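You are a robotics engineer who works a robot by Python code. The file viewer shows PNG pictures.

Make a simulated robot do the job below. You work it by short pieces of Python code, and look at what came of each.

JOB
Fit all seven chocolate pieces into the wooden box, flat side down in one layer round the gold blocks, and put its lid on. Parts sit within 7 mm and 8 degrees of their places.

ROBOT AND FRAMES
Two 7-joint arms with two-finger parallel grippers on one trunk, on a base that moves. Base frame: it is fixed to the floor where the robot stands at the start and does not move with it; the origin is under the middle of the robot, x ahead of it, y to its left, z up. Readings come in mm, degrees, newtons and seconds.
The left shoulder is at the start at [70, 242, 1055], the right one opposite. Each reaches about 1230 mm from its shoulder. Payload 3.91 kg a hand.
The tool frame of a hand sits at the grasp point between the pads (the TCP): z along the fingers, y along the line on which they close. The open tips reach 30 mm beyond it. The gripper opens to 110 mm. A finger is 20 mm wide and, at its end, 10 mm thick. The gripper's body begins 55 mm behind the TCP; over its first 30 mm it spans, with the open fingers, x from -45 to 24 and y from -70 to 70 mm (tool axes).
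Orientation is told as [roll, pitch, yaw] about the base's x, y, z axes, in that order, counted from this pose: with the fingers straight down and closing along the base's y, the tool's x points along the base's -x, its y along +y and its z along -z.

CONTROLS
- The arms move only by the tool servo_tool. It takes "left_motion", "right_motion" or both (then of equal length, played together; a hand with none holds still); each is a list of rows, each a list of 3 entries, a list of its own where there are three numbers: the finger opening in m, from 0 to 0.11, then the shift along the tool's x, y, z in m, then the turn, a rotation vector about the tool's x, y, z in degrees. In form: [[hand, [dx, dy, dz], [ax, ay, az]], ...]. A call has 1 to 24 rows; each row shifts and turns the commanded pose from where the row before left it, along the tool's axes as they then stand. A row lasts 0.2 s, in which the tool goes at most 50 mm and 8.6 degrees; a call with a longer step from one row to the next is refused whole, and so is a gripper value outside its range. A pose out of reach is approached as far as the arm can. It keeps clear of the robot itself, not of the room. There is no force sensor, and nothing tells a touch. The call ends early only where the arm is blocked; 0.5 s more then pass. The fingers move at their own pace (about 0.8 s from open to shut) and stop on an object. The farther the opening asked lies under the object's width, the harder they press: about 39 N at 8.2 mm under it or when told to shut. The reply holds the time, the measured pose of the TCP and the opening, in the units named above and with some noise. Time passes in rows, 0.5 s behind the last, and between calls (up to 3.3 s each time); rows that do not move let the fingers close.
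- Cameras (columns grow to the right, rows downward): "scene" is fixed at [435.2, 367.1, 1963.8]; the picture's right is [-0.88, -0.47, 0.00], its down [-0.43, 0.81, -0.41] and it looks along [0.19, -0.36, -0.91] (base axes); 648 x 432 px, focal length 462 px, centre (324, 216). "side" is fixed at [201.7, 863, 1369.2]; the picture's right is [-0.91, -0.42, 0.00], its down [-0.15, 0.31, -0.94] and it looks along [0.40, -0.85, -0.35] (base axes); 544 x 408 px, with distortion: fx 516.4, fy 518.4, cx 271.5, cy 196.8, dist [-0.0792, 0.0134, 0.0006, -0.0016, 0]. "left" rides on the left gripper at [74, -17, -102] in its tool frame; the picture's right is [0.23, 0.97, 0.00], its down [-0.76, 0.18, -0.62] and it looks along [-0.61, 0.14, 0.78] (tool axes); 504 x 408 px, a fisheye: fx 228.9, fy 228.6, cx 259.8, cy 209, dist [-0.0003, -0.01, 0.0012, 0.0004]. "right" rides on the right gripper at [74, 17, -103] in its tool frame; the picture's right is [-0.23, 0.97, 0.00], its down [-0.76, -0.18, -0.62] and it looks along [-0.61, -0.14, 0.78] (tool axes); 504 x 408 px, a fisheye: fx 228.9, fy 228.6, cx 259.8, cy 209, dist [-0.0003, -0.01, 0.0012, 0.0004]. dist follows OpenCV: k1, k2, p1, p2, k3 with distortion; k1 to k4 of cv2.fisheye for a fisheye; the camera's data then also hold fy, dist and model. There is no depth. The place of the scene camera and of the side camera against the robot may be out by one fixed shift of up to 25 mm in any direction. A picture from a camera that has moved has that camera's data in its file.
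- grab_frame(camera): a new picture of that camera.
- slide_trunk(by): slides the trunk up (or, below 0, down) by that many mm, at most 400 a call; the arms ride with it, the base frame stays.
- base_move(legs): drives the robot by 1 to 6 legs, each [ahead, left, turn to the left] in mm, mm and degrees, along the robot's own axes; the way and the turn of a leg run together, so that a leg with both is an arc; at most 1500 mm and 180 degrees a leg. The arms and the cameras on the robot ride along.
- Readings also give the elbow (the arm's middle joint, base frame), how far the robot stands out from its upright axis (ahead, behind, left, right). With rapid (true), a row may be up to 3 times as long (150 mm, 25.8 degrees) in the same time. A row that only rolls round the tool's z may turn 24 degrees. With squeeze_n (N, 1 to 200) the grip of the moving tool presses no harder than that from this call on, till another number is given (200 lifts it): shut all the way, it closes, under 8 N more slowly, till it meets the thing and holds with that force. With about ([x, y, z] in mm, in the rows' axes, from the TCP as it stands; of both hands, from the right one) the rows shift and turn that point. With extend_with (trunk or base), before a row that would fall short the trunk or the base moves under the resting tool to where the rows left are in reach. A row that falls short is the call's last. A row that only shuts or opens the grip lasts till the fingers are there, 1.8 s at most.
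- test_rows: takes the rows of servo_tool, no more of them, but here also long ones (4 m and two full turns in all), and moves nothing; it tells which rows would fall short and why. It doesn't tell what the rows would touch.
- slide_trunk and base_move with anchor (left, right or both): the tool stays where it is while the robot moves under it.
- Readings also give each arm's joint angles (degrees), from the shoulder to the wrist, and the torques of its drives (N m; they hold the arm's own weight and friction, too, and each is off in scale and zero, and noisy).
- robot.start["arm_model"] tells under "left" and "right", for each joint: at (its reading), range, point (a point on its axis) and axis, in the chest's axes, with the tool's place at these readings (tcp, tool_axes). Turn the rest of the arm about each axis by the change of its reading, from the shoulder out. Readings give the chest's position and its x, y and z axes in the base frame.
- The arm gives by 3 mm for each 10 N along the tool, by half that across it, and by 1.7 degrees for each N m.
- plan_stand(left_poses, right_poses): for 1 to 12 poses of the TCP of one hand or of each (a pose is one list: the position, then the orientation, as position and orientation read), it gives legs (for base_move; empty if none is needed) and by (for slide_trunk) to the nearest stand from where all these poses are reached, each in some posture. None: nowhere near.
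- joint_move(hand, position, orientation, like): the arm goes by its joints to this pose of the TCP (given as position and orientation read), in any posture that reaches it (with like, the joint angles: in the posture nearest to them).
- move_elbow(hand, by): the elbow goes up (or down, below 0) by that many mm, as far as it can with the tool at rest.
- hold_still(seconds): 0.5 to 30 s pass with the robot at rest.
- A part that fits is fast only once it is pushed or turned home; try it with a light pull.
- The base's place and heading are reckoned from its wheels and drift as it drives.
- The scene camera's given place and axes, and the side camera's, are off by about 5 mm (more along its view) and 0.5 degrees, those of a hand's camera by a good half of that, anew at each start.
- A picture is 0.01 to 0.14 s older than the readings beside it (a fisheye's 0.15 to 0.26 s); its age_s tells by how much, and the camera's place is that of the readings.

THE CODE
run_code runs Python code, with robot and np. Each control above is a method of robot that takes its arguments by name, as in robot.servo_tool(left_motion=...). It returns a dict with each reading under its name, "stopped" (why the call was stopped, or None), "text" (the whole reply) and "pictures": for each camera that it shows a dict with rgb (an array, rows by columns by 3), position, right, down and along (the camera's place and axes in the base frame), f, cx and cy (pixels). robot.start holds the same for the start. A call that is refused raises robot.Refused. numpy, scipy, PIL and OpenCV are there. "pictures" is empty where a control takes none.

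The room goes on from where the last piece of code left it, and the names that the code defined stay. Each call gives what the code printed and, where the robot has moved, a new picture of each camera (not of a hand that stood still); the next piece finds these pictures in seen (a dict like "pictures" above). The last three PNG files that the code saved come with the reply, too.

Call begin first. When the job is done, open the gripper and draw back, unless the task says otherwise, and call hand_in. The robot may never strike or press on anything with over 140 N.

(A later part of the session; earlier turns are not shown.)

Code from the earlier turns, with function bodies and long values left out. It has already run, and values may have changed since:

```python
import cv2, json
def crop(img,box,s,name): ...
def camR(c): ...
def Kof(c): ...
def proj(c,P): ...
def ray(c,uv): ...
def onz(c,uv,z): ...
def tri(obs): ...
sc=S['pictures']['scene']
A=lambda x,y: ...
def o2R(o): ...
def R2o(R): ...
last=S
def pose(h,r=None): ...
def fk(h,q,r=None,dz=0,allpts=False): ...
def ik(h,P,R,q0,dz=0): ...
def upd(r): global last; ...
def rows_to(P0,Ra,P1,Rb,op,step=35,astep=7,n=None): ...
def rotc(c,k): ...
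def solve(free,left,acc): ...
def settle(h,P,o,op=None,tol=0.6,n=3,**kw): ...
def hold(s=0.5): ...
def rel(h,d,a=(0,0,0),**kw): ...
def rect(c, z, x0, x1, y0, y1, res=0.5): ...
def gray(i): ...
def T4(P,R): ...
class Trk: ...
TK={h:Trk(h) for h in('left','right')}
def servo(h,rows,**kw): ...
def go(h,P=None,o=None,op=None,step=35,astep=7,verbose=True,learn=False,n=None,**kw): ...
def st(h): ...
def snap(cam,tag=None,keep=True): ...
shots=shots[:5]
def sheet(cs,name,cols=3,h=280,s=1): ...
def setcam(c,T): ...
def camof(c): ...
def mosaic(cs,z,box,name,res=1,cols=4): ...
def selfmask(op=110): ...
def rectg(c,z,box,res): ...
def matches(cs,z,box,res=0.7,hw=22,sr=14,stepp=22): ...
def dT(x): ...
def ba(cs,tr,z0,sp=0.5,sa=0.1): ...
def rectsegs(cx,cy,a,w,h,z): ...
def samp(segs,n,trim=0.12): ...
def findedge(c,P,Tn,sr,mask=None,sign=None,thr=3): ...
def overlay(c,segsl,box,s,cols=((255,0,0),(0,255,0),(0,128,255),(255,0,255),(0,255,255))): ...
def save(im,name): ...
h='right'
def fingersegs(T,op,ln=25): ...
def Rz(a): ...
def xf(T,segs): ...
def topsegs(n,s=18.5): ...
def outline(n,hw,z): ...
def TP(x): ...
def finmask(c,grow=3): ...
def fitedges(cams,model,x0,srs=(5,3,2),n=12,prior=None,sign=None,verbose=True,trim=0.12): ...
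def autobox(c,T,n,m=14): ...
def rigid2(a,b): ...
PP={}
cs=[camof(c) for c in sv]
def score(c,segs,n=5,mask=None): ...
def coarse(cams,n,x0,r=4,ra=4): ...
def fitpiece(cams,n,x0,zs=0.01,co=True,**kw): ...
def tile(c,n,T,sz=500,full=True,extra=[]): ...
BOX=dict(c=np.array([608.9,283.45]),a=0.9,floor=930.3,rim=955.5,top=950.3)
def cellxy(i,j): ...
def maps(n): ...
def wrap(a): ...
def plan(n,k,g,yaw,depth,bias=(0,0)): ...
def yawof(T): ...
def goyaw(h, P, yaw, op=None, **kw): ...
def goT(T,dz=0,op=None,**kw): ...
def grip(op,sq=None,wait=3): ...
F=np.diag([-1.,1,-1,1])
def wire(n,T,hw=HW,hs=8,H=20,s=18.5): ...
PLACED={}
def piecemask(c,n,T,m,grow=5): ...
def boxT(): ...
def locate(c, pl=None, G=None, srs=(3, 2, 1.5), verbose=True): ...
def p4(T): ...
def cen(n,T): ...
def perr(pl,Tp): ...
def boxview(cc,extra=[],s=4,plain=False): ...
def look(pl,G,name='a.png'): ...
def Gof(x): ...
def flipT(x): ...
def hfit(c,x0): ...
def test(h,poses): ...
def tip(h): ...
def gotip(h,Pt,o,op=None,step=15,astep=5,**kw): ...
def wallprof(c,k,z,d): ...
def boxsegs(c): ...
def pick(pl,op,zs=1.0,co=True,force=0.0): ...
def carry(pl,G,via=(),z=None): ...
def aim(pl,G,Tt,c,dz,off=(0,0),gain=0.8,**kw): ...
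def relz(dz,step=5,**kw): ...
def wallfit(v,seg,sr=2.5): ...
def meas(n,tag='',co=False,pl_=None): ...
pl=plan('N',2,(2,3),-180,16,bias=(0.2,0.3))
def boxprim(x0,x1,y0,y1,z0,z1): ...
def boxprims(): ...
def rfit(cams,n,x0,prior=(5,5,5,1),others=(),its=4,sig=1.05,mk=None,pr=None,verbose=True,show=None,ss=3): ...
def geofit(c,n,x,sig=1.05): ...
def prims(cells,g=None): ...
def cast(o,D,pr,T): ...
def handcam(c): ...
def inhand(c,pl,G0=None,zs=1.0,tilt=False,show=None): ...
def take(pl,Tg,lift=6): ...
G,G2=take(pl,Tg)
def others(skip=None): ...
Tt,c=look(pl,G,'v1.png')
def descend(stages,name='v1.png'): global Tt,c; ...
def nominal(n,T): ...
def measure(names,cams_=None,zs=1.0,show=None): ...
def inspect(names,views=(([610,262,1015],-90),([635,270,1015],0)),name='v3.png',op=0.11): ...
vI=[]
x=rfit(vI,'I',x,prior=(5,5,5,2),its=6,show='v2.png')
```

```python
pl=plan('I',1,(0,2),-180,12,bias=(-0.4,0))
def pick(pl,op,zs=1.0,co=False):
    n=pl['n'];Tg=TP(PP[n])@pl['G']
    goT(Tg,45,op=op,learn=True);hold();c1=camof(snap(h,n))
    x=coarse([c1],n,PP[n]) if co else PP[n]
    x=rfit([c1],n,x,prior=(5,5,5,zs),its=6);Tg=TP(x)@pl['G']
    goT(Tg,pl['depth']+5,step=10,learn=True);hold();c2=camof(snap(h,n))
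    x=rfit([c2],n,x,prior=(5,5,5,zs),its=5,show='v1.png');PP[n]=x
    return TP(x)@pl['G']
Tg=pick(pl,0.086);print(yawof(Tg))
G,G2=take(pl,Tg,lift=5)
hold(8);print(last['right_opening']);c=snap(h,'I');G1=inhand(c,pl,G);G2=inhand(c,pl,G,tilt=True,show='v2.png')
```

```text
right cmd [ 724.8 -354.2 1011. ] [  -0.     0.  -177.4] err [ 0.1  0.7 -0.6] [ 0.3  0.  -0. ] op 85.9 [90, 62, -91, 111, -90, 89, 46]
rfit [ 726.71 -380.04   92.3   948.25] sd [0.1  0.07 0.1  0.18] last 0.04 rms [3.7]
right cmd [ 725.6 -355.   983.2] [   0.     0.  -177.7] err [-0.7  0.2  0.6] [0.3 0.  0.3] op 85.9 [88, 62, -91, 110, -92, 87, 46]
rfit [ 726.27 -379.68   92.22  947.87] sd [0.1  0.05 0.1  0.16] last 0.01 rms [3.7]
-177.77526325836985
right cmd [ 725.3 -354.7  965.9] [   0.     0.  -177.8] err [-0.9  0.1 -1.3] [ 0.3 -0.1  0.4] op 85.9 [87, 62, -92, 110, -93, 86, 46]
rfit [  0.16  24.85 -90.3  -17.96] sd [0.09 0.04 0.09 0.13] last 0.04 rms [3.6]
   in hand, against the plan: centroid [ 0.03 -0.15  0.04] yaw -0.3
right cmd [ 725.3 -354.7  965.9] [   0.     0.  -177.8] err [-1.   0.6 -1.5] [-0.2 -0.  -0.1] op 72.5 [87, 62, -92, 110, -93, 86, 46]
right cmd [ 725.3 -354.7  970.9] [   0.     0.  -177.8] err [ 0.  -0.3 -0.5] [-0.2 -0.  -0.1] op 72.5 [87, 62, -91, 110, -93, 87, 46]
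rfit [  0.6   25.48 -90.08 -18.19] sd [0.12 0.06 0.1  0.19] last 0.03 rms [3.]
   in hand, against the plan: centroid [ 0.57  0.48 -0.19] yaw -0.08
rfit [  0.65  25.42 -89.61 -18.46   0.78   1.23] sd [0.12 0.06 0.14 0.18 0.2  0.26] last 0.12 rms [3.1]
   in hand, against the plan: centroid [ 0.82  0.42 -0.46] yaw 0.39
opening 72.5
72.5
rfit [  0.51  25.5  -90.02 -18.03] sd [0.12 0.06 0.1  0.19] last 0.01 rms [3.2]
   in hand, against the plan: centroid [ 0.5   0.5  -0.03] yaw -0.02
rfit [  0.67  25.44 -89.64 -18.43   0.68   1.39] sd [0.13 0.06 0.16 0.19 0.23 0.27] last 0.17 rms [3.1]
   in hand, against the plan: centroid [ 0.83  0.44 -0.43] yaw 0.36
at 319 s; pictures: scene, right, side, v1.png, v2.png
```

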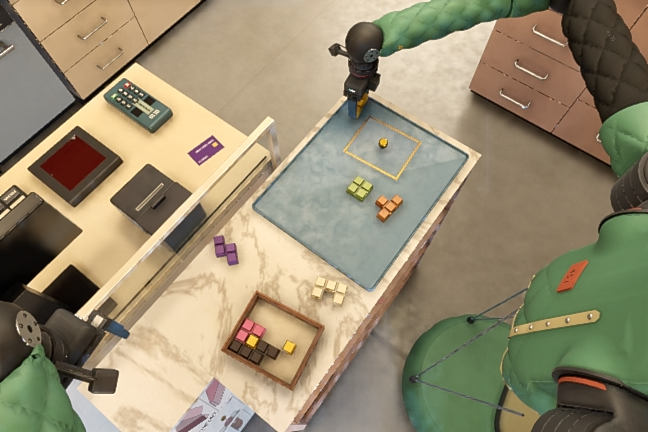

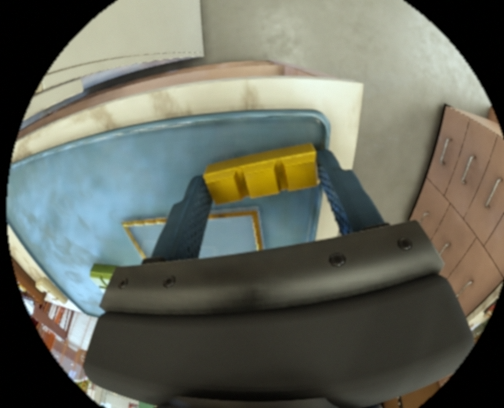

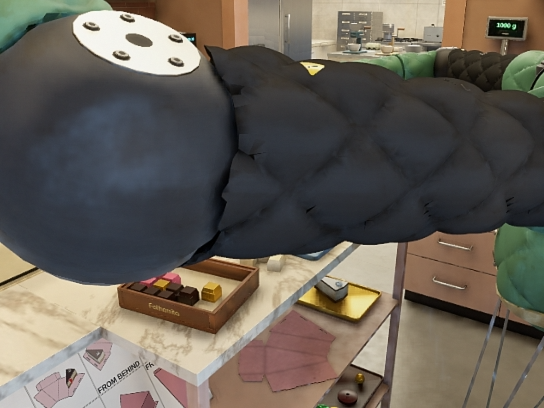

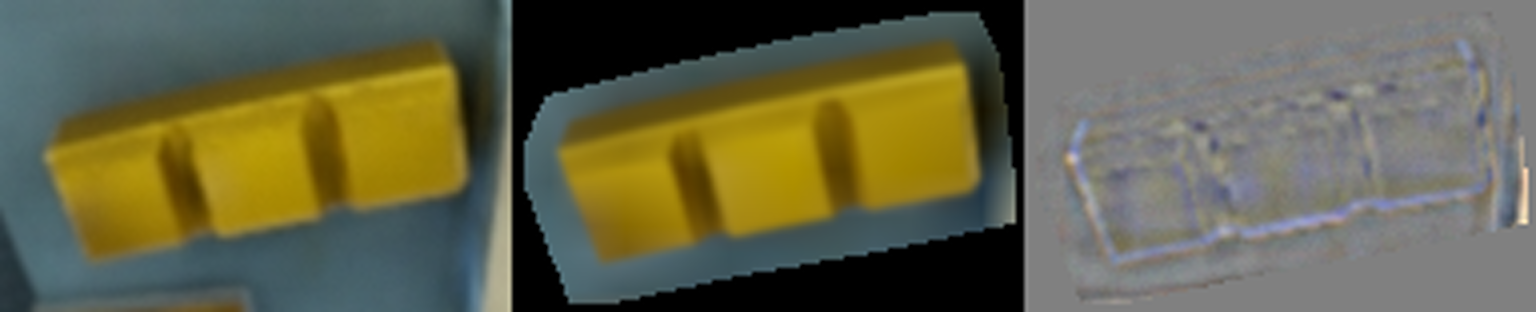

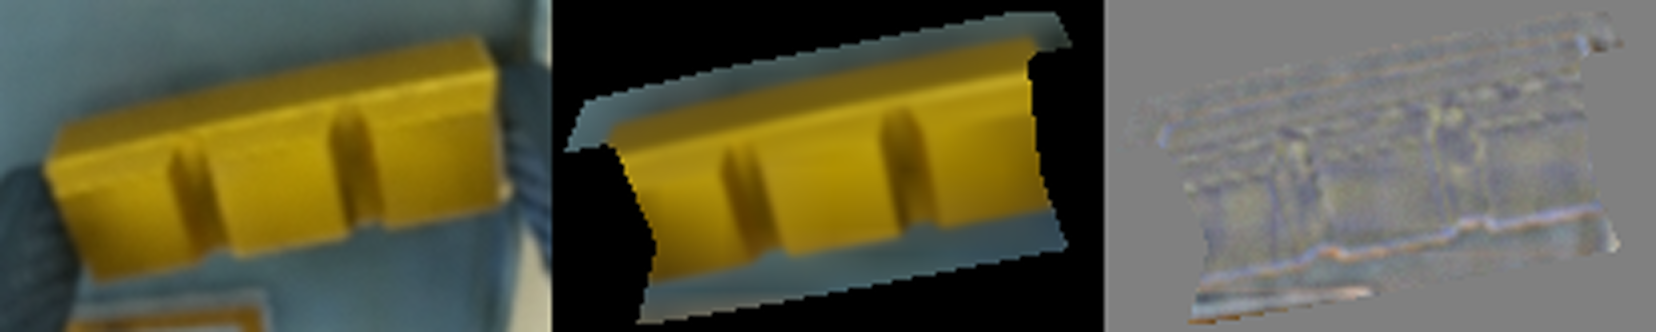

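```python
carry(pl,G,via=[(690,-220),(650,60)])
Tt,c=look(pl,G,None)
aim(pl,G,Tt,c,27,step=6)
Tt,c=look(pl,G,'v1.png');G1=inhand(c,pl,G)
```

```text
right cmd [ 689.9 -220.  1004.5] [   0.   -0. -178.] err [-2.   0.6  0.8] [-0.2 -0.   0.1] op 72.5 [90, 53, -90, 117, -91, 89, 62]
right cmd [ 686.  -192.6 1004.5] [   0.    -0.  -178.1] err [-1.3  0.3  0.4] [-0.2 -0.   0.2] op 72.5 [89, 51, -90, 117, -91, 90, 64]
right cmd [ 662.3  -27.2 1004.4] [   0.    -0.  -178.4] err [-1.8  0.7  0.5] [ 0.1  0.1 -0.1] op 72.5 [90, 34, -90, 116, -91, 89, 80]
right cmd [ 650.    60.1 1004.3] [   0.    -0.  -178.6] err [-0.8  0.4 -1.2] [0.1 0.1 0.2] op 72.5 [90, 25, -90, 112, -91, 89, 85]
right cmd [ 616.7  131.5 1004.4] [   0.    -0.  -178.7] err [-0.9  0.6 -0.9] [0.1 0.2 0.3] op 72.5 [89, 18, -90, 111, -91, 90, 92]
right cmd [ 546.1  282.9 1004.4] [   0.   -0. -179.] err [-1.3 -0.3 -1. ] [ 0.  -0.1  0.2] op 72.5 [89, 1, -90, 104, -92, 90, 102]
locate [-0.42  0.84 -1.21 -0.03  0.02  0.13] [67, 32, 48] med 0.12
piece error [-0.88  0.76 34.68  0.17]
right cmd [546.8 282.3 996.7] [   0.     0.  -179.1] err [-0.3  0.4  0.1] [ 0.  -0.1  0.3] op 72.5 [89, 1, -91, 104, -92, 90, 102]
locate [-0.58  0.05 -0.54 -0.04  0.03  0.26] [65, 32, 47] med 0.16
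piece error [-0.34 -0.65 27.66  0.16]
rfit [  0.84  25.32 -89.84 -19.37] sd [0.1  0.05 0.08 0.15] last 0.1 rms [3.]
   in hand, against the plan: centroid [ 0.91  0.32 -1.37] yaw 0.16
at 334 s; pictures: scene, right, side, v1.png
```

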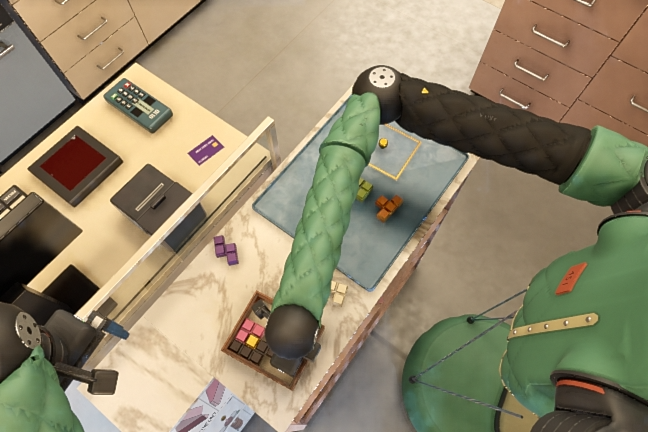

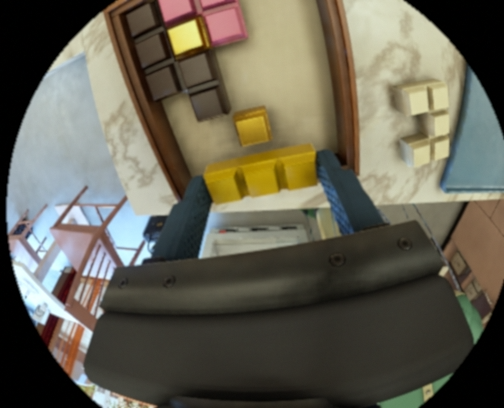

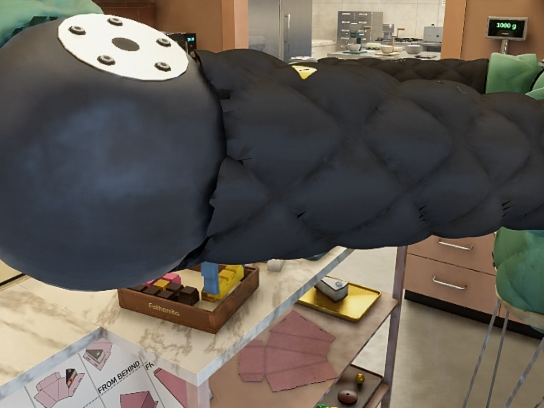

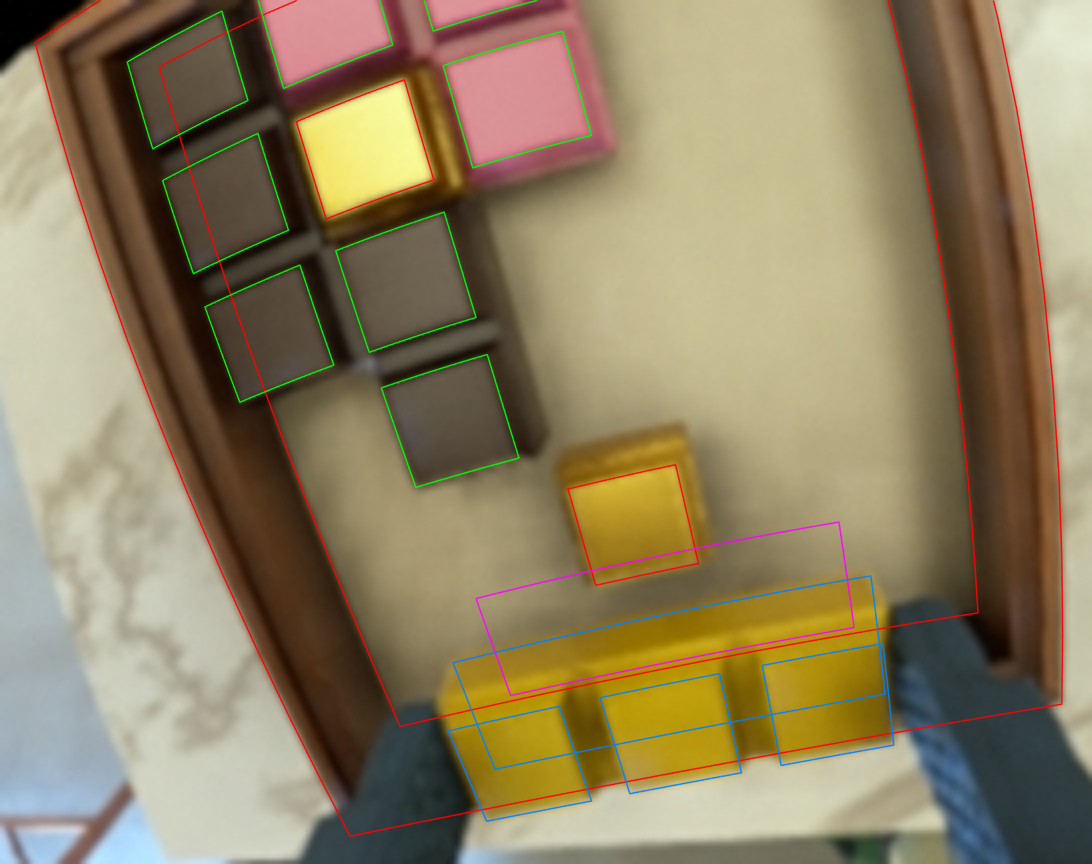

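```python
G=G1
def descend(stages,name='v1.png',upd_=True):
    global Tt,c,G
    for dz,off in stages:
        aim(pl,G,Tt,c,dz,off,gain=0.7,verbose=False);Tt,c=look(pl,G,name)
        if upd_:
            cc=handcam(c);Tw=F@np.linalg.inv(Tt);x0=p4(F@np.linalg.inv(G))
            x=rfit([cc],pl['n'],x0,prior=(1,1,1,0.5),its=3,others=[(p_,Tw@T_) for p_,T_ in others(pl['n'])],verbose=False);G=Gof(x);print('     in hand',x,last['right_opening'])
        e=perr(pl,Tt@np.linalg.inv(G))
        if abs(e[2]-dz)>1.6 or np.abs(e[:2]-off).max()>1.4: print('off',e);return False
    return True
descend([(23.5,(0.8,0)),(17,(0.5,0)),(9,(0,0)),(2.5,(0,0))])
```

```text
locate [-1.12  0.43 -1.16 -0.19  0.05  0.01] [64, 32, 47] med 0.11
piece error [-0.2   0.17 22.88 -0.13]
     in hand [  0.81  25.4  -89.69 -19.05] 72.5
locate [-0.82  0.32 -1.12 -0.05  0.04  0.07] [63, 32, 44] med 0.17
piece error [ 0.58 -0.08 17.04  0.07]
     in hand [  0.55  25.5  -89.6  -17.78] 72.5
locate [-1.41  0.55 -0.88 -0.05  0.1   0.14] [83, 31, 40] med 0.12
piece error [-0.38  0.16  9.25  0.12]
     in hand [  0.31  25.51 -89.72 -17.33] 72.5
locate [-1.43  0.48 -0.19 -0.08  0.09  0.13] [83, 31, 40] med 0.13
piece error [-0.06 -0.04  3.19 -0.02]
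     in hand [  0.33  25.53 -89.79 -17.16] 72.5
at 339 s; pictures: scene, right, side, v1.png
```

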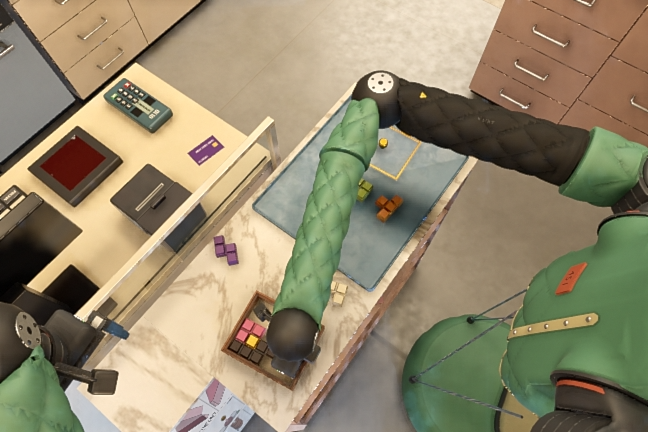

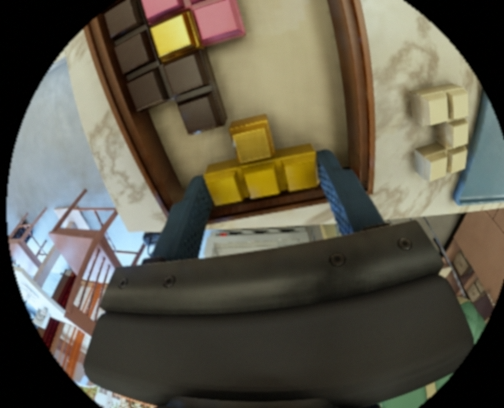

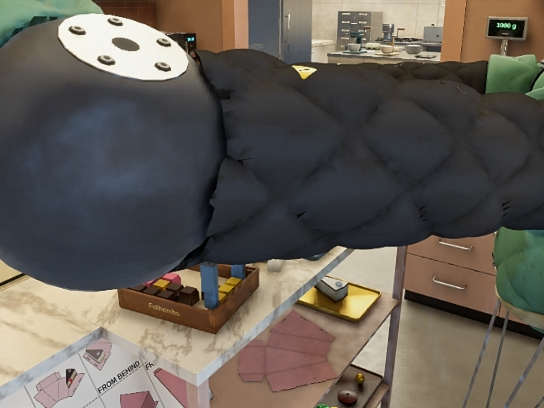

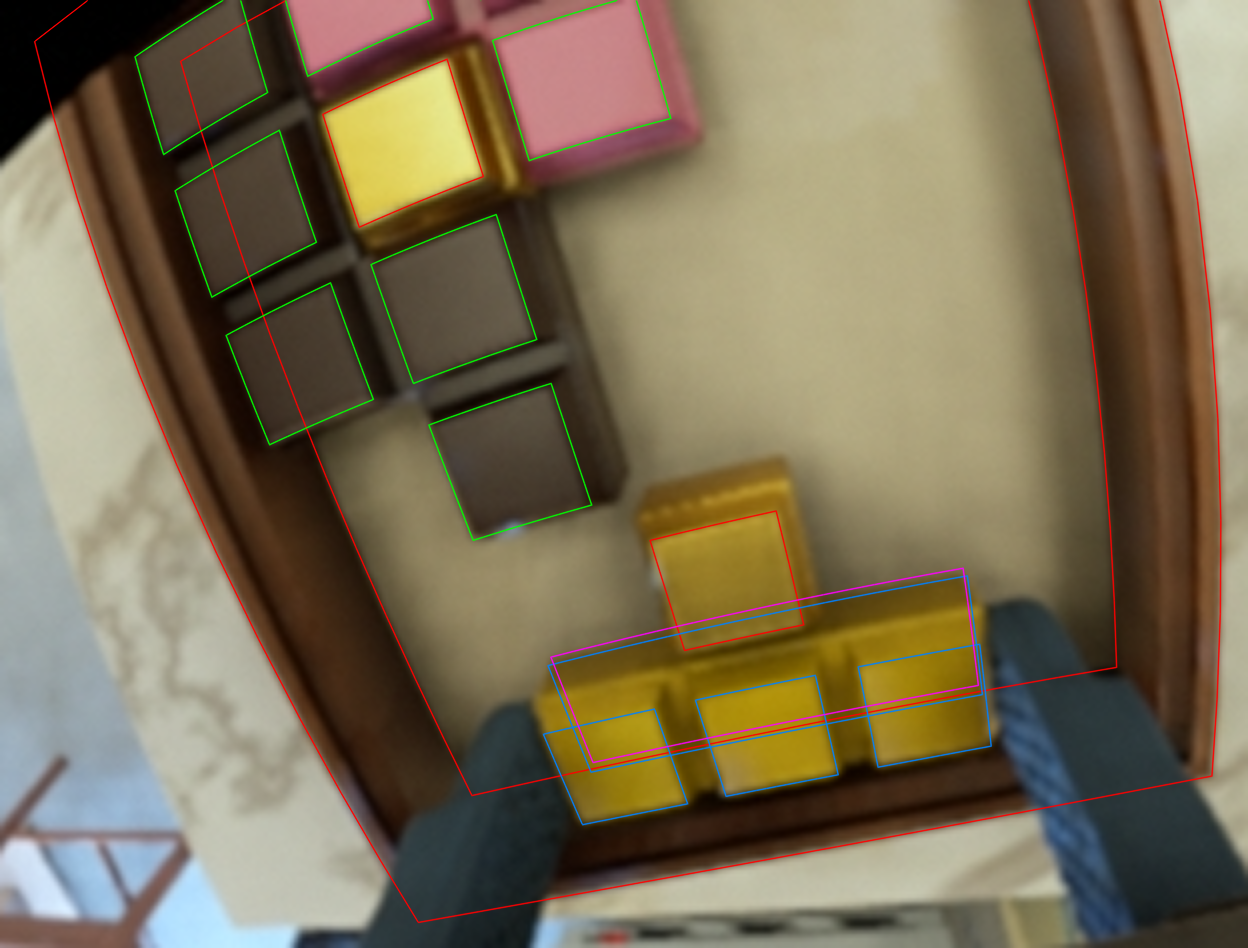

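```python
G=Gof([0.5,25.5,-89.85,-17.9])
descend([(0.2,(0,0))],upd_=False)
grip(0.081);PLACED['I']=pl['Tt'].copy();v=measure('I',zs=0.3)
relz(15,step=3);v=measure('I',zs=0.3)
relz(28,step=8)
cc=inspect('I',views=(([570,285,1015],-180),([590,262,1015],-90)))
```

```text
locate [-1.63 -0.54  0.3  -0.09  0.06  0.02] [82, 31, 38] med 0.14
piece error [-0.27 -1.05  0.69 -0.15]
I off nominal (x,y,z,yaw) [-0.71 -0.77  1.04 -0.08]
right cmd [547.9 282.5 983.6] [   0.     0.  -179.4] err [-0.5 -0.1 -0.5] [-0.2  0.1  0. ] op 80.4 [88, 1, -91, 104, -93, 89, 102]
I off nominal (x,y,z,yaw) [-0.46 -0.78  1.54 -0.11]
right cmd [ 547.9  282.5 1011.6] [   0.     0.  -179.4] err [-0.2  0.5 -0.4] [-0.2  0.1  0.1] op 80.4 [89, 1, -90, 104, -91, 90, 102]
locate [-0.32 -0.71 -0.33 -0.3   0.32  0.22] [112, 43, 48] med 0.14
locate [-0.33  0.14 -0.45 -0.48  0.13  0.03] [144, 30, 48] med 0.16
I off nominal (x,y,z,yaw) [-0.82 -0.54  1.31 -0.07]
at 350 s; pictures: scene, right, side, v1.png, v3.png
```

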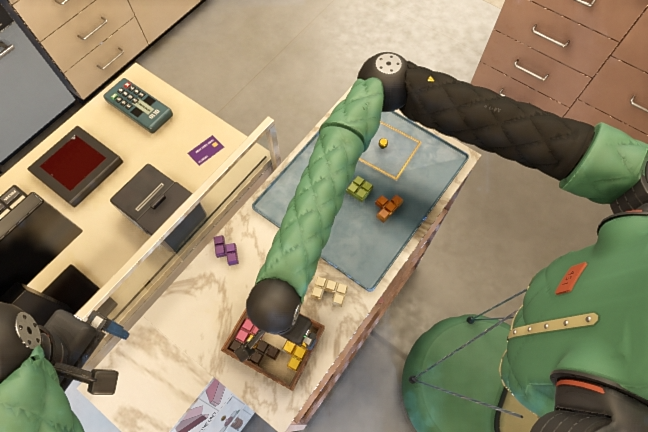

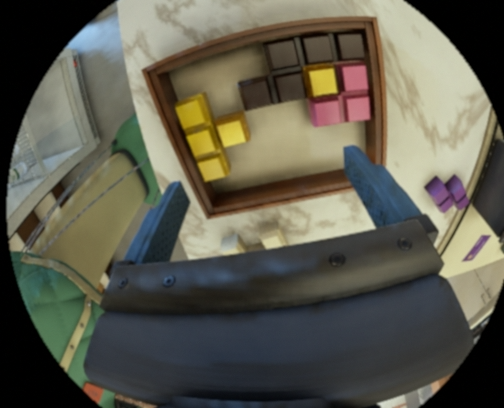

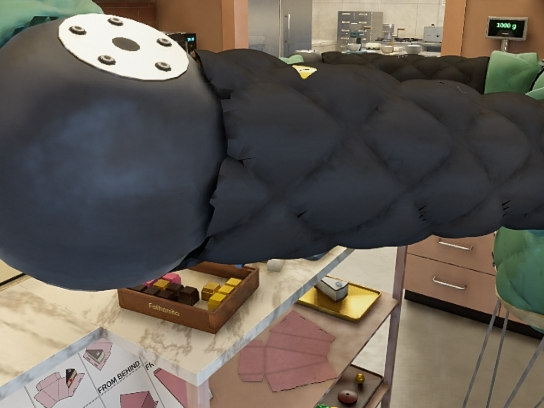

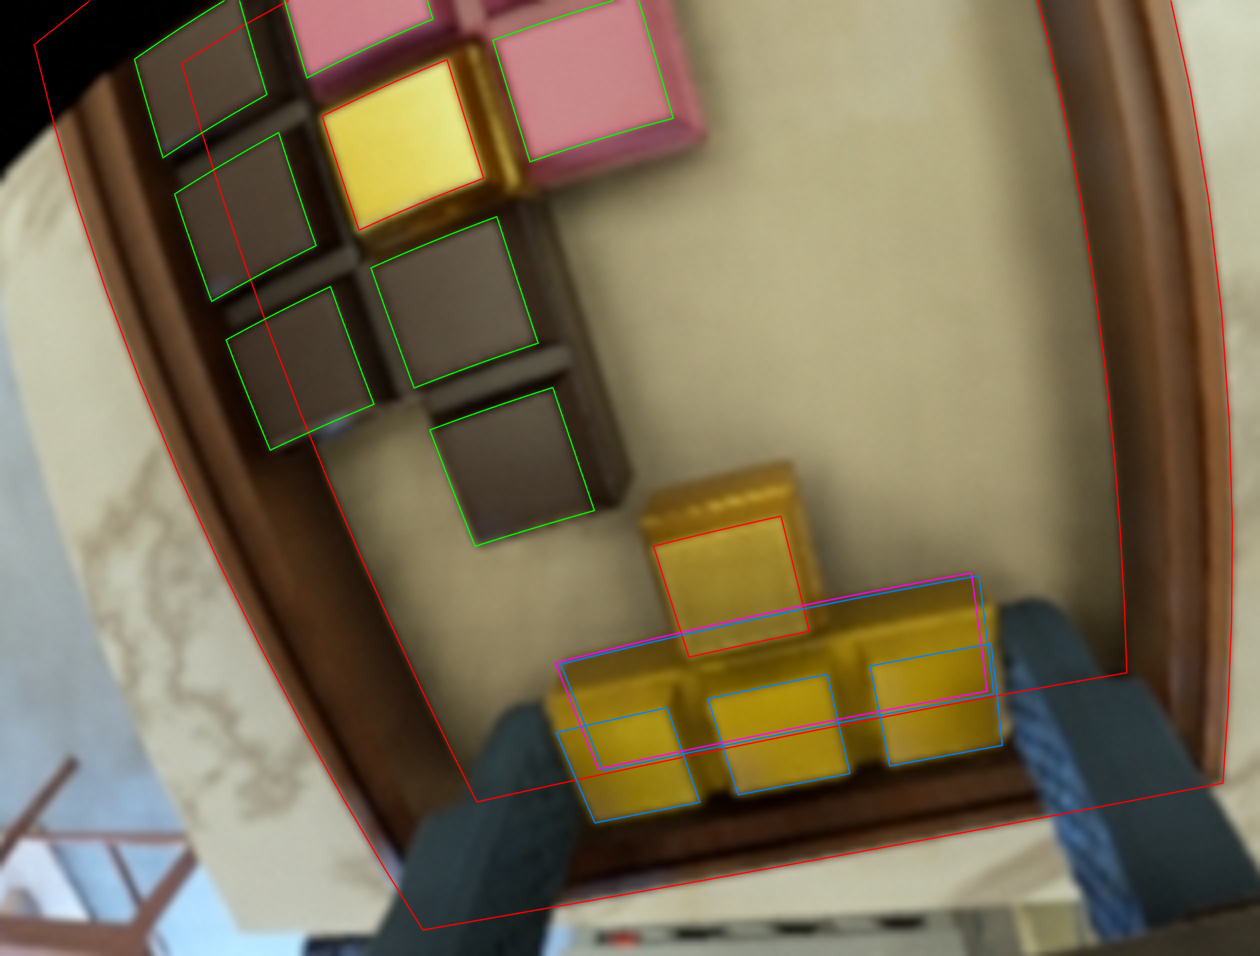

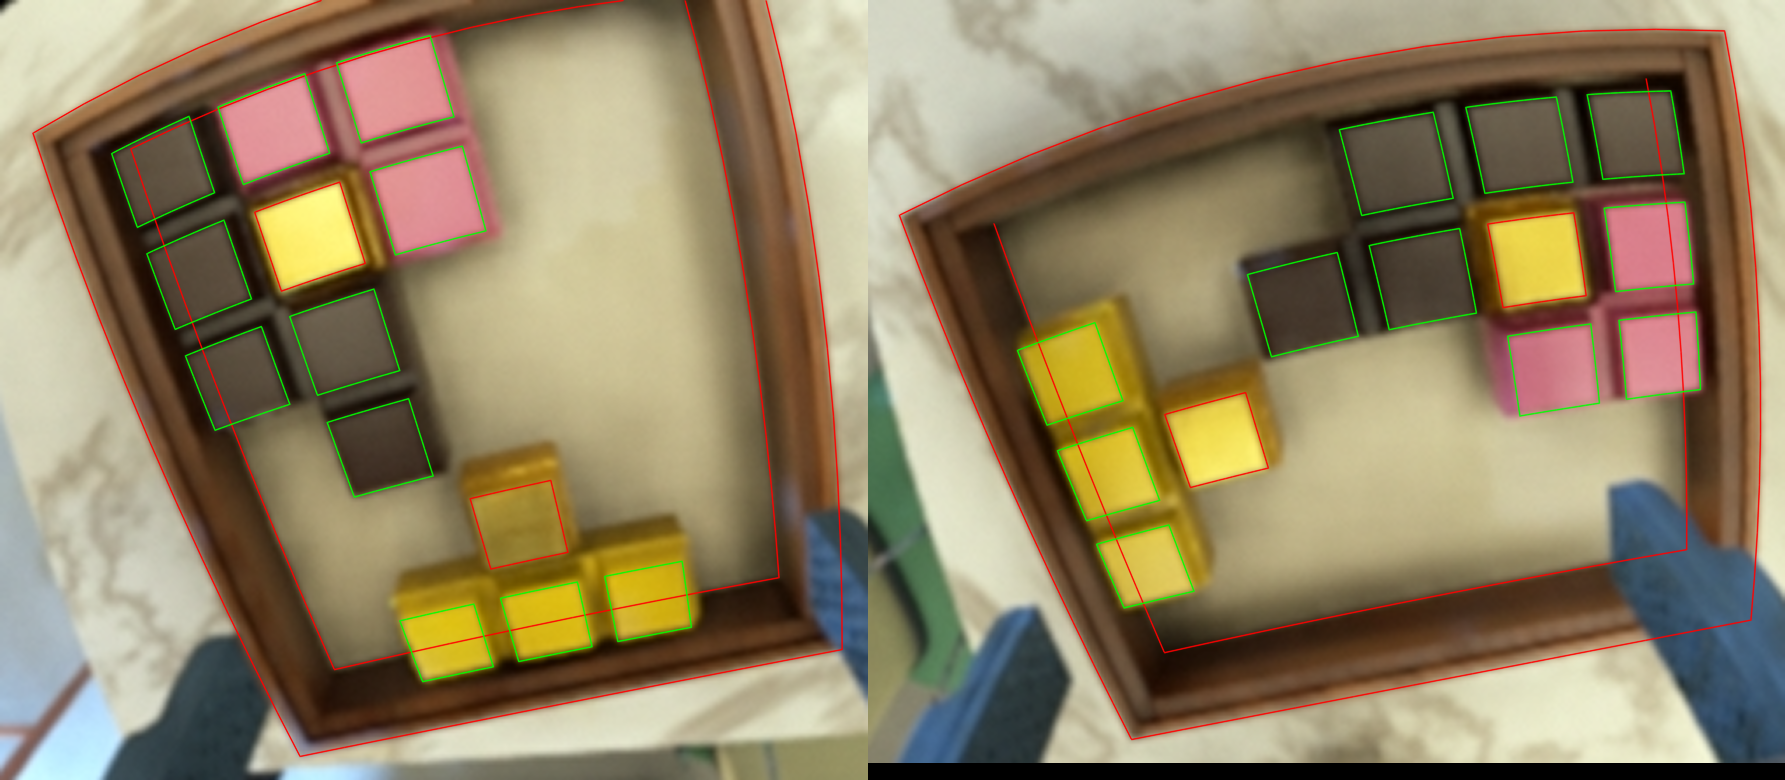

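```python
hs_=[s for s in shots if s['tag'] in('I','boxI') and s['op']<74]
print(len(hs_))
def lin(c,g):
    d=dict(c);d['rgb']=(255*(c['rgb']/255.)**g*1.5).astype(np.float32);return d
for g in(1.0,1.6,2.2):
    print('gamma',g)
    for s in [hs_[1],hs_[3],hs_[5],hs_[7]]:
        x=rfit([lin(handcam(s),g)],'I',[0.5,25.5,-89.85,-18],prior=(3,3,3,3),its=5)
```

```text
9
gamma 1.0
rfit [  0.52  25.5  -90.   -18.05] sd [0.12 0.06 0.1  0.2 ] last 0.03 rms [5.]
rfit [  0.85  25.31 -89.83 -19.38] sd [0.1  0.05 0.07 0.15] last 0.05 rms [4.9]
rfit [ -0.08  25.61 -89.92 -16.22] sd [0.13 0.06 0.11 0.18] last 0.05 rms [11.5]
rfit [  0.59  25.46 -89.7  -17.55] sd [0.13 0.06 0.09 0.18] last 0.03 rms [6.5]
gamma 1.6
rfit [  0.46  25.46 -89.86 -17.75] sd [0.1  0.05 0.09 0.18] last 0.01 rms [3.9]
rfit [  0.57  25.35 -89.85 -18.63] sd [0.1  0.04 0.07 0.15] last 0.01 rms [5.5]
rfit [  0.04  25.53 -89.87 -16.54] sd [0.14 0.06 0.11 0.22] last 0.02 rms [10.9]
rfit [  0.69  25.36 -89.7  -17.99] sd [0.11 0.05 0.09 0.16] last 0.03 rms [4.9]
gamma 2.2
rfit [  0.37  25.42 -89.76 -17.54] sd [0.1  0.05 0.09 0.17] last 0.02 rms [3.2]
rfit [  0.69  25.32 -89.91 -18.63] sd [0.1  0.05 0.07 0.16] last 0.03 rms [5.8]
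rfit [  0.26  25.42 -89.91 -16.92] sd [0.13 0.07 0.13 0.2 ] last 0.04 rms [9.8]
rfit [  0.86  25.25 -89.7  -18.44] sd [0.11 0.05 0.09 0.17] last 0.02 rms [3.9]
at 350 s; pictures: none, as the robot has not moved
```

```python
_rfit=rfit
def rfit(cams,*a,**k): return _rfit([lin(c,2.0) for c in cams],*a,**k)
cN=[camof(s) for s in shots if s['tag']=='N'][1]
im=rect(cs[0],922,760,960,0,300,res=0.4);im2=rect(cN,922,760,960,-50,250,res=0.4)
scc=dict(sc);scc['position']=sc['position']+[5,3,-25]
im3=rect(scc,1065,760,960,0,300,res=0.4);im4=rect(scc,922,760,960,0,300,res=0.4)
o=np.vstack([np.hstack([im,im2]),np.hstack([im4,im3])])
for k in range(0,1000,125): cv2.line(o,(0,k),(1499,k),(255,0,0),1)
save(o,'v1.png')
pl=plan('S',2,(2,1),-180,16,bias=(-0.4,-0.4));PP['S']=np.array([840,148.5,129.6,943])
print([(k,(TP(PP['S'])@plan('S',k,(2,1),-180,16)['G'])[:3,3],yawof(TP(PP['S'])@plan('S',k,(2,1),-180,16)['G'])) for k in(0,2)])
```

```text
[(0, array([788.87, 171.09, 957.  ]), np.float64(-50.39999999999998)), (2, array([840. , 148.5, 957. ]), np.float64(-230.40000000000003))]
at 350 s; pictures: v1.png
```

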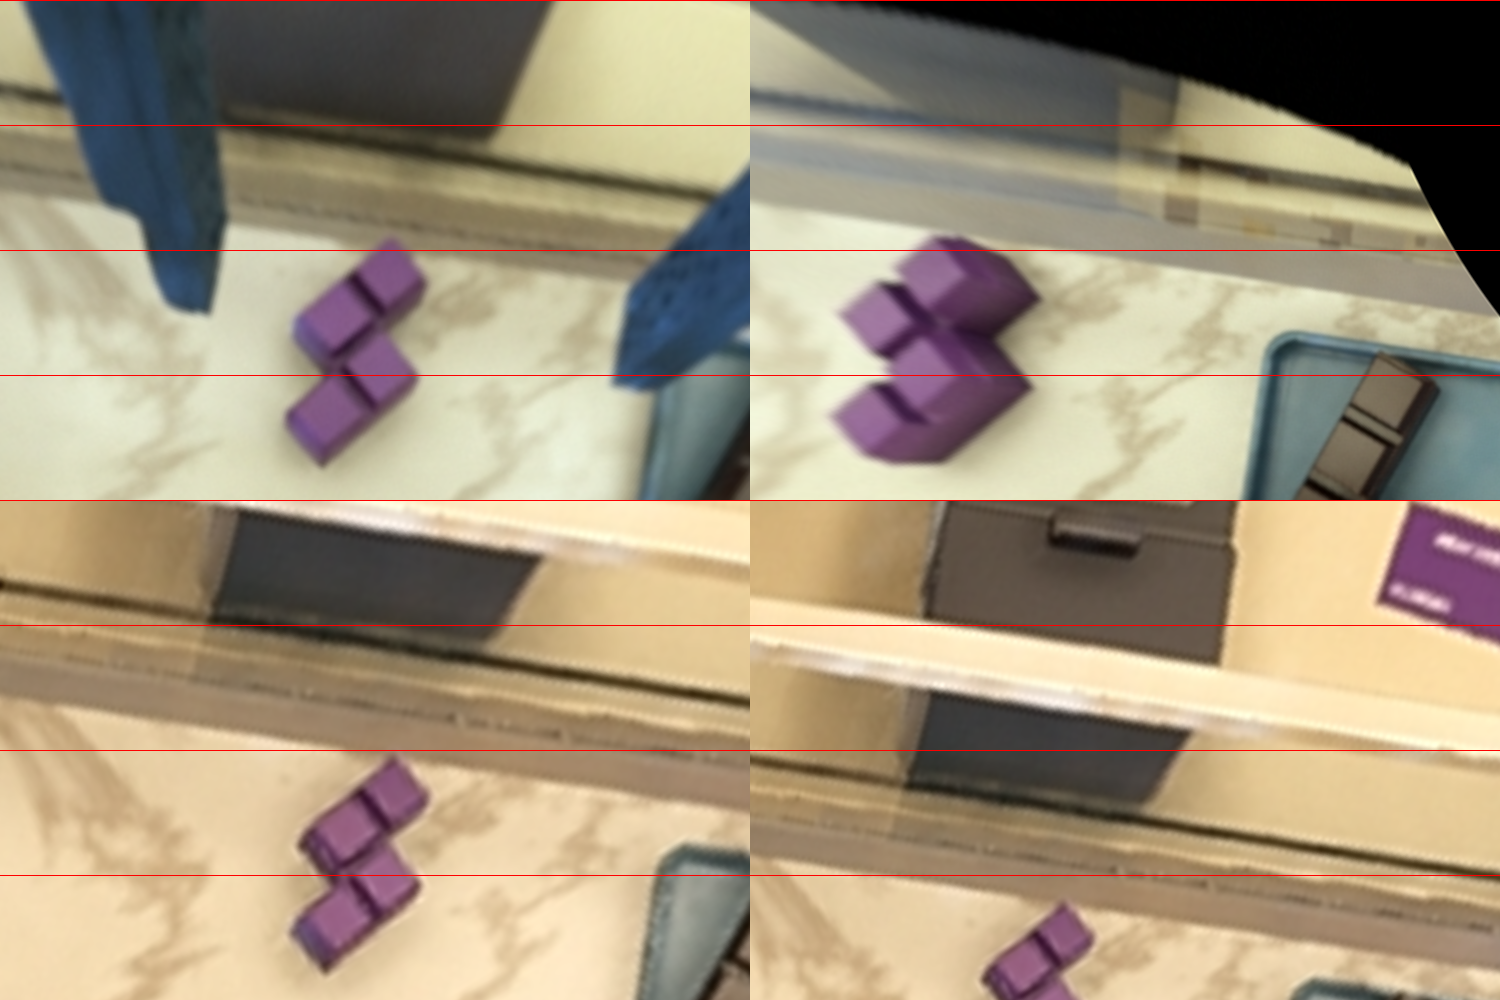

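```python
pl=plan('S',0,(2,1),-180,16,bias=(-0.4,-0.4))
Tg=TP(PP['S'])@pl['G'];yS=yawof(Tg)
goyaw(h,[720,200,1030],yS,op=0.04,learn=True)
gotip(h,[*Tg[:2,3],975],[0,-20,yS]);TK[h].add();TK[h].fit();hold();v1=camof(snap(h,'S'))
x=coarse([v1],'S',PP['S']);x=rfit([v1],'S',x,prior=(5,5,5,1),its=6)
Tg=TP(x)@pl['G'];yS=yawof(Tg)
gotip(h,[*Tg[:2,3],953],[0,-20,yS],step=8);TK[h].add();TK[h].fit();hold();v2=camof(snap(h,'S'))
x=rfit([v2],'S',x,prior=(5,5,5,1),its=6,show='v1.png');PP['S']=x
```

```text
right cmd [ 719.9  200.  1029.8] [ -0.   -0.  -50.4] err [-0.1 -0.5 -1.2] [-0.2  0.4  0.2] op 40.4 [91, 10, -89, 92, -90, 91, -47]
right cmd [ 782.3  179.  1003.2] [  0.  -20.  -50.4] err [-0.  -0.5 -0.4] [0.2 0.3 0.2] op 40.4 [95, 6, -98, 87, -100, 96, -49]
rfit [840.56 149.69 130.08 942.99] sd [0.11 0.09 0.11 0.12] last 0.03 rms [6.5]
right cmd [782.6 179.7 981.2] [  0.  -20.  -49.9] err [ 1.3 -0.4  0.1] [-0.   0.3  0. ] op 40.4 [94, 5, -99, 86, -101, 94, -49]
rfit [840.29 149.56 129.81 943.12] sd [0.12 0.13 0.12 0.14] last 0.03 rms [6.1]
at 355 s; pictures: scene, right, side, v1.png
```

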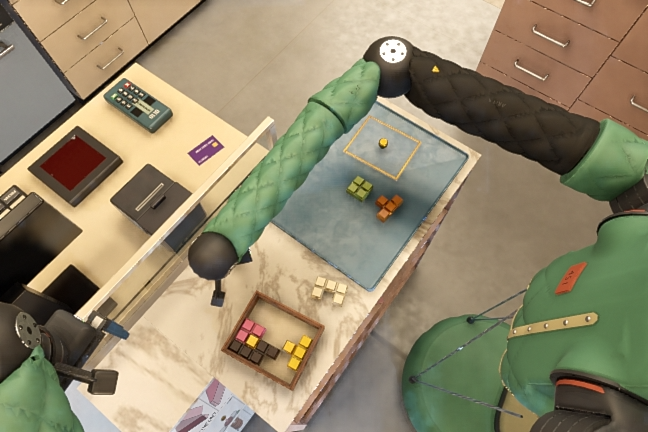

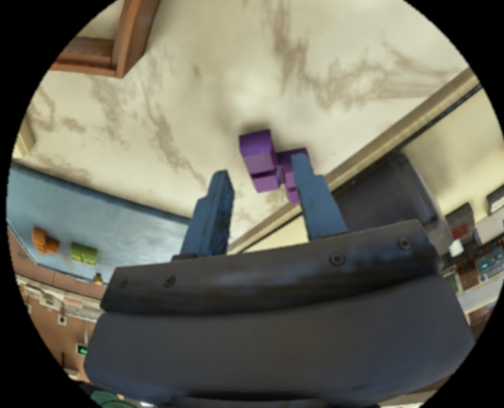

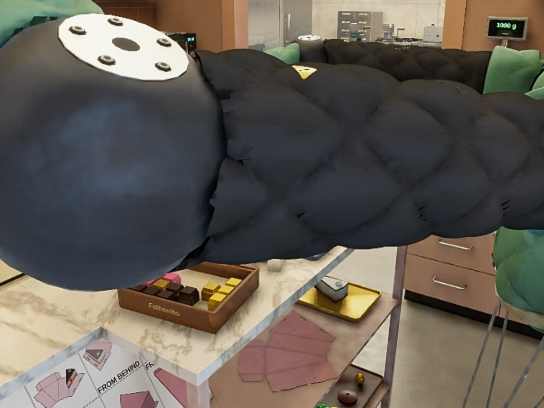

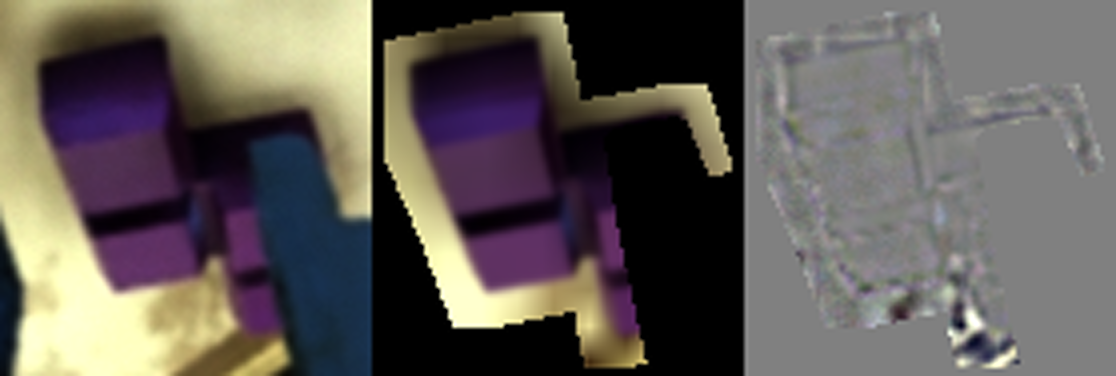

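```python
Tg=TP(PP['S'])@pl['G'];yS=yawof(Tg);pg=Tg[:2,3]+0.7*np.array([-0.64,0.77])
gotip(h,[*pg,929.5],[0,-20,yS],step=6)
grip(0.0,None,4);st(h)
assert 21<last['right_opening']<24
gotip(h,[*pg,937],[0,-20,yS],step=4)
dd=np.array([-85,-35])
gotip(h,[*(pg+dd),937],[0,-20,yS],step=12)
gotip(h,[*(pg+dd),929.8],[0,-20,yS],step=3)
grip(0.04)
gotip(h,[*(pg+dd),965],[0,-20,yS],step=6)
PP['S'][:2]+=dd
gotip(h,[*(pg+dd),975],[0,0,yS])
Tg=pick(pl,0.04,co=True)
G,G2=take(pl,Tg)
```

```text
right cmd [782.1 180.4 957.7] [  0.  -20.  -50.2] err [ 0.   0.8 -0.2] [-0.1  0.4 -0.1] op 40.4 [92, 5, -100, 86, -102, 93, -48]
right cmd [782.1 180.4 957.7] [  0.  -20.  -50.2] err [-0.4  0.3 -0.4] [ 0.2 -0.1 -0. ] op 22.8 [92, 5, -100, 86, -102, 93, -48]
right cmd [782.1 180.4 965.2] [  0.  -20.  -50.2] err [ 0.4 -0.3  0. ] [ 0.1 -0.  -0.1] op 22.8 [93, 5, -100, 86, -102, 94, -48]
right cmd [697.1 145.4 965.2] [  0.  -20.  -50.2] err [0.4 0.1 0.5] [ 0.1 -0.  -0.1] op 22.8 [93, 10, -100, 101, -102, 96, -39]
right cmd [697.1 145.4 958. ] [  0.  -20.  -50.2] err [-0.6 -0.5  0.4] [ 0.1 -0.  -0.1] op 22.8 [93, 10, -100, 101, -102, 95, -39]
right cmd [697.1 145.4 993.2] [  0.  -20.  -50.2] err [ 0.3 -0.7  0.1] [ 0.2  0.1 -0.2] op 39.8 [95, 10, -98, 101, -100, 97, -39]
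right cmd [ 703.6  137.5 1005. ] [ -0.    0.  -50.2] err [-0.5  0.1  0.9] [-0.2 -0.1 -0. ] op 39.8 [90, 16, -90, 100, -91, 90, -46]
right cmd [ 704.   136.9 1002.1] [ -0.    0.  -50.2] err [-1.  -1.   0.7] [-0.2 -0.1 -0. ] op 39.8 [90, 16, -90, 100, -91, 89, -46]
rfit [756.1  114.81 130.2  941.94] sd [0.06 0.08 0.09 0.13] last 0.08 rms [4.4]
right cmd [704.8 136.9 977. ] [ -0.   -0.  -49.8] err [ 1.7 -0.3  0.8] [-0.2  0.1  0. ] op 39.8 [88, 16, -92, 100, -93, 88, -47]
rfit [755.89 114.26 130.01 942.33] sd [0.06 0.07 0.08 0.09] last 0.02 rms [4.7]
right cmd [704.6 136.5 956.3] [  0.   0. -50.] err [-1.2 -1.9  0.8] [-0.2  0.1  0.2] op 39.8 [87, 16, -92, 100, -94, 87, -47]
rfit [ 49.58  25.83 179.55 -13.29] sd [0.09 0.06 0.09 0.09] last 0.07 rms [4.5]
   in hand, against the plan: centroid [-0.51  1.02  0.71] yaw -0.45
right cmd [704.6 136.5 956.3] [  0.   0. -50.] err [-0.7 -1.5  0.3] [0.1 0.2 0.3] op 22.6 [87, 16, -92, 100, -94, 87, -47]
right cmd [704.6 136.5 962.3] [  0.   0. -50.] err [-0.3 -0.8 -0.1] [0.2 0.3 0.3] op 22.6 [87, 16, -92, 100, -93, 87, -47]
rfit [ 49.15  25.29 179.6  -11.88] sd [0.15 0.13 0.19 0.17] last 0.19 rms [3.6]
   in hand, against the plan: centroid [-0.93  0.46  2.12] yaw -0.4
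rfit [ 49.64  24.97 179.07 -12.2   -0.09  -0.66] sd [0.14 0.12 0.15 0.19 0.26 0.2 ] last 0.15 rms [3.5]
   in hand, against the plan: centroid [-0.56  0.37  1.8 ] yaw -0.93
opening 22.6
at 375 s; pictures: scene, right, side, v1.png, v2.png
```

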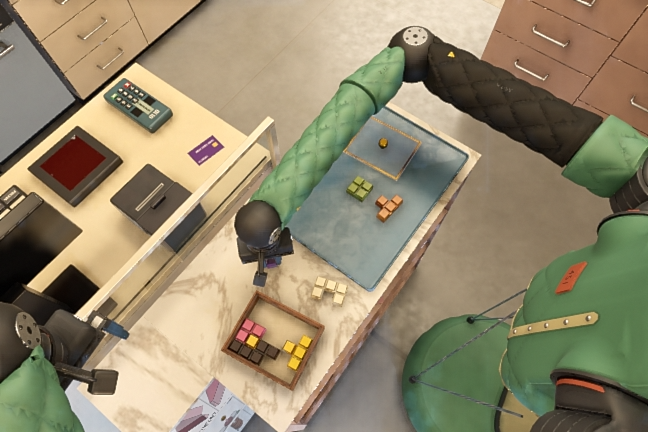

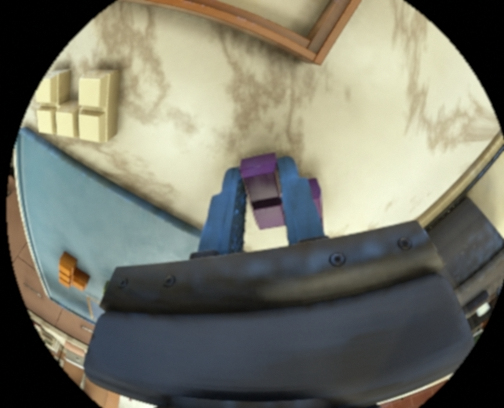

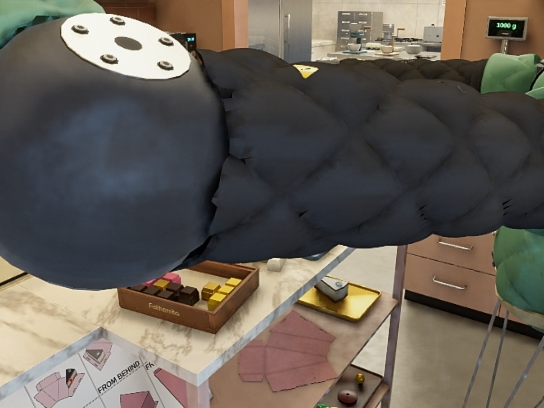

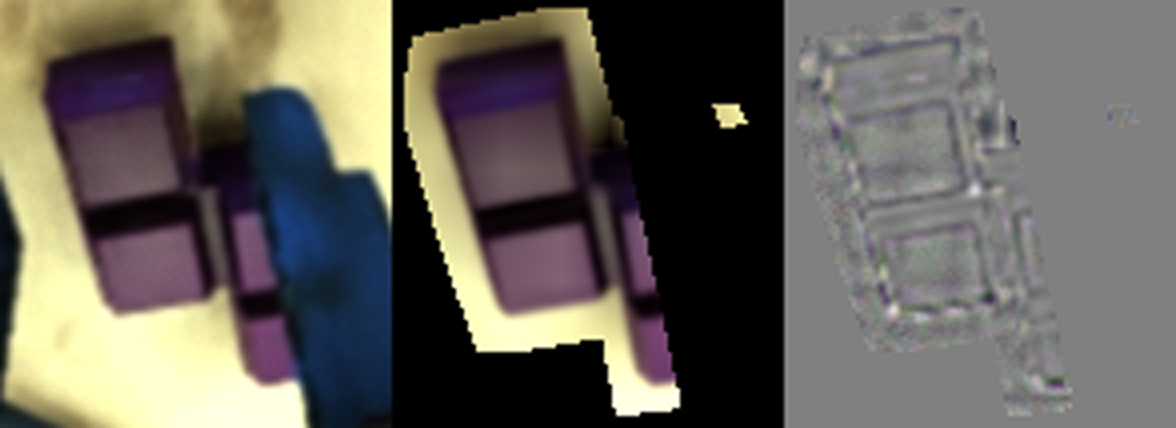

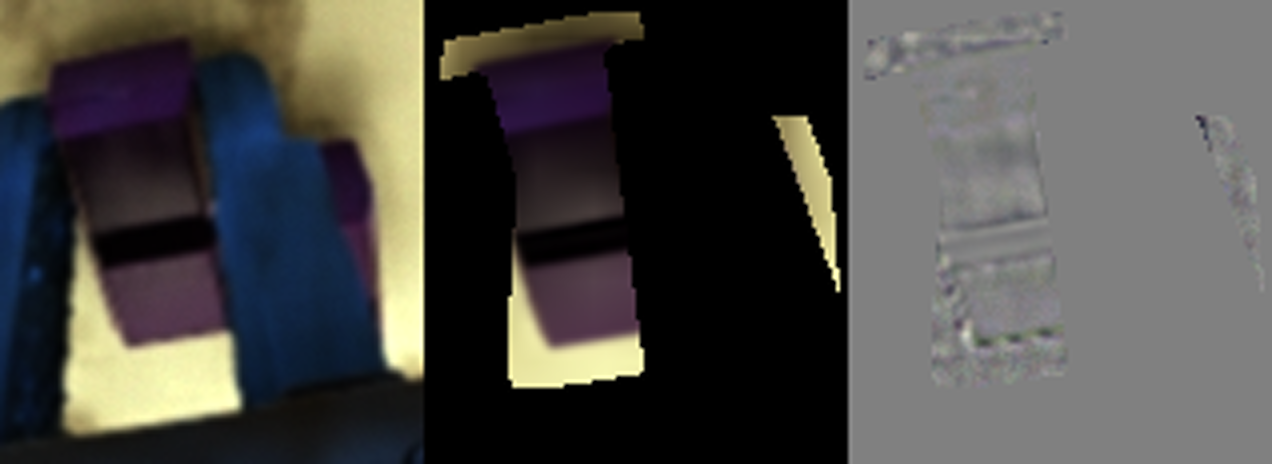

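```python
G=Gof([49.9,25.4,179.9,-13.3])
carry(pl,G)
Tt,c=look(pl,G,None)
aim(pl,G,Tt,c,27,(0.7,0.7),step=6)
Tt,c=look(pl,G,'v2.png');G1=inhand(c,pl,G,zs=0.1)
descend([(23.5,(0.8,0.8)),(18,(0.7,0.6))],upd_=False)
```

```text
right cmd [596.3 258.3 999.5] [   0.   -0. -179.] err [ 0.8 -0.7 -1.1] [0.  0.1 0.1] op 22.6 [88, 4, -89, 102, -93, 91, 96]
locate [ 0.18 -0.15 -0.72  0.    0.22  0.18] [119, 31, 21] med 0.11
piece error [ 0.2  -0.29 35.27  0.17]
right cmd [596.7 259.  991.3] [   0.     0.  -179.1] err [ 1.4 -1.1 -1.7] [ 0.1  0.2 -0.1] op 22.6 [87, 4, -90, 102, -93, 90, 96]
locate [-0.18  0.04 -0.31 -0.01  0.26 -0.12] [110, 28, 18] med 0.09
piece error [ 0.12  0.81 27.52 -0.26]
rfit [ 49.99  25.11 179.67 -13.24] sd [0.14 0.14 0.2  0.09] last 0.04 rms [9.4]
   in hand, against the plan: centroid [-0.08  0.26  0.76] yaw -0.33
locate [ 0.08  0.01 -0.83 -0.02  0.3   0.17] [108, 30, 18] med 0.11
piece error [ 0.87  0.65 23.12  0.21]
locate [-0.42  0.59 -0.33 -0.01  0.28  0.32] [106, 28, 18] med 0.1
piece error [ 0.25  1.13 18.62  0.21]
at 386 s; pictures: scene, right, side, v2.png, v1.png
```

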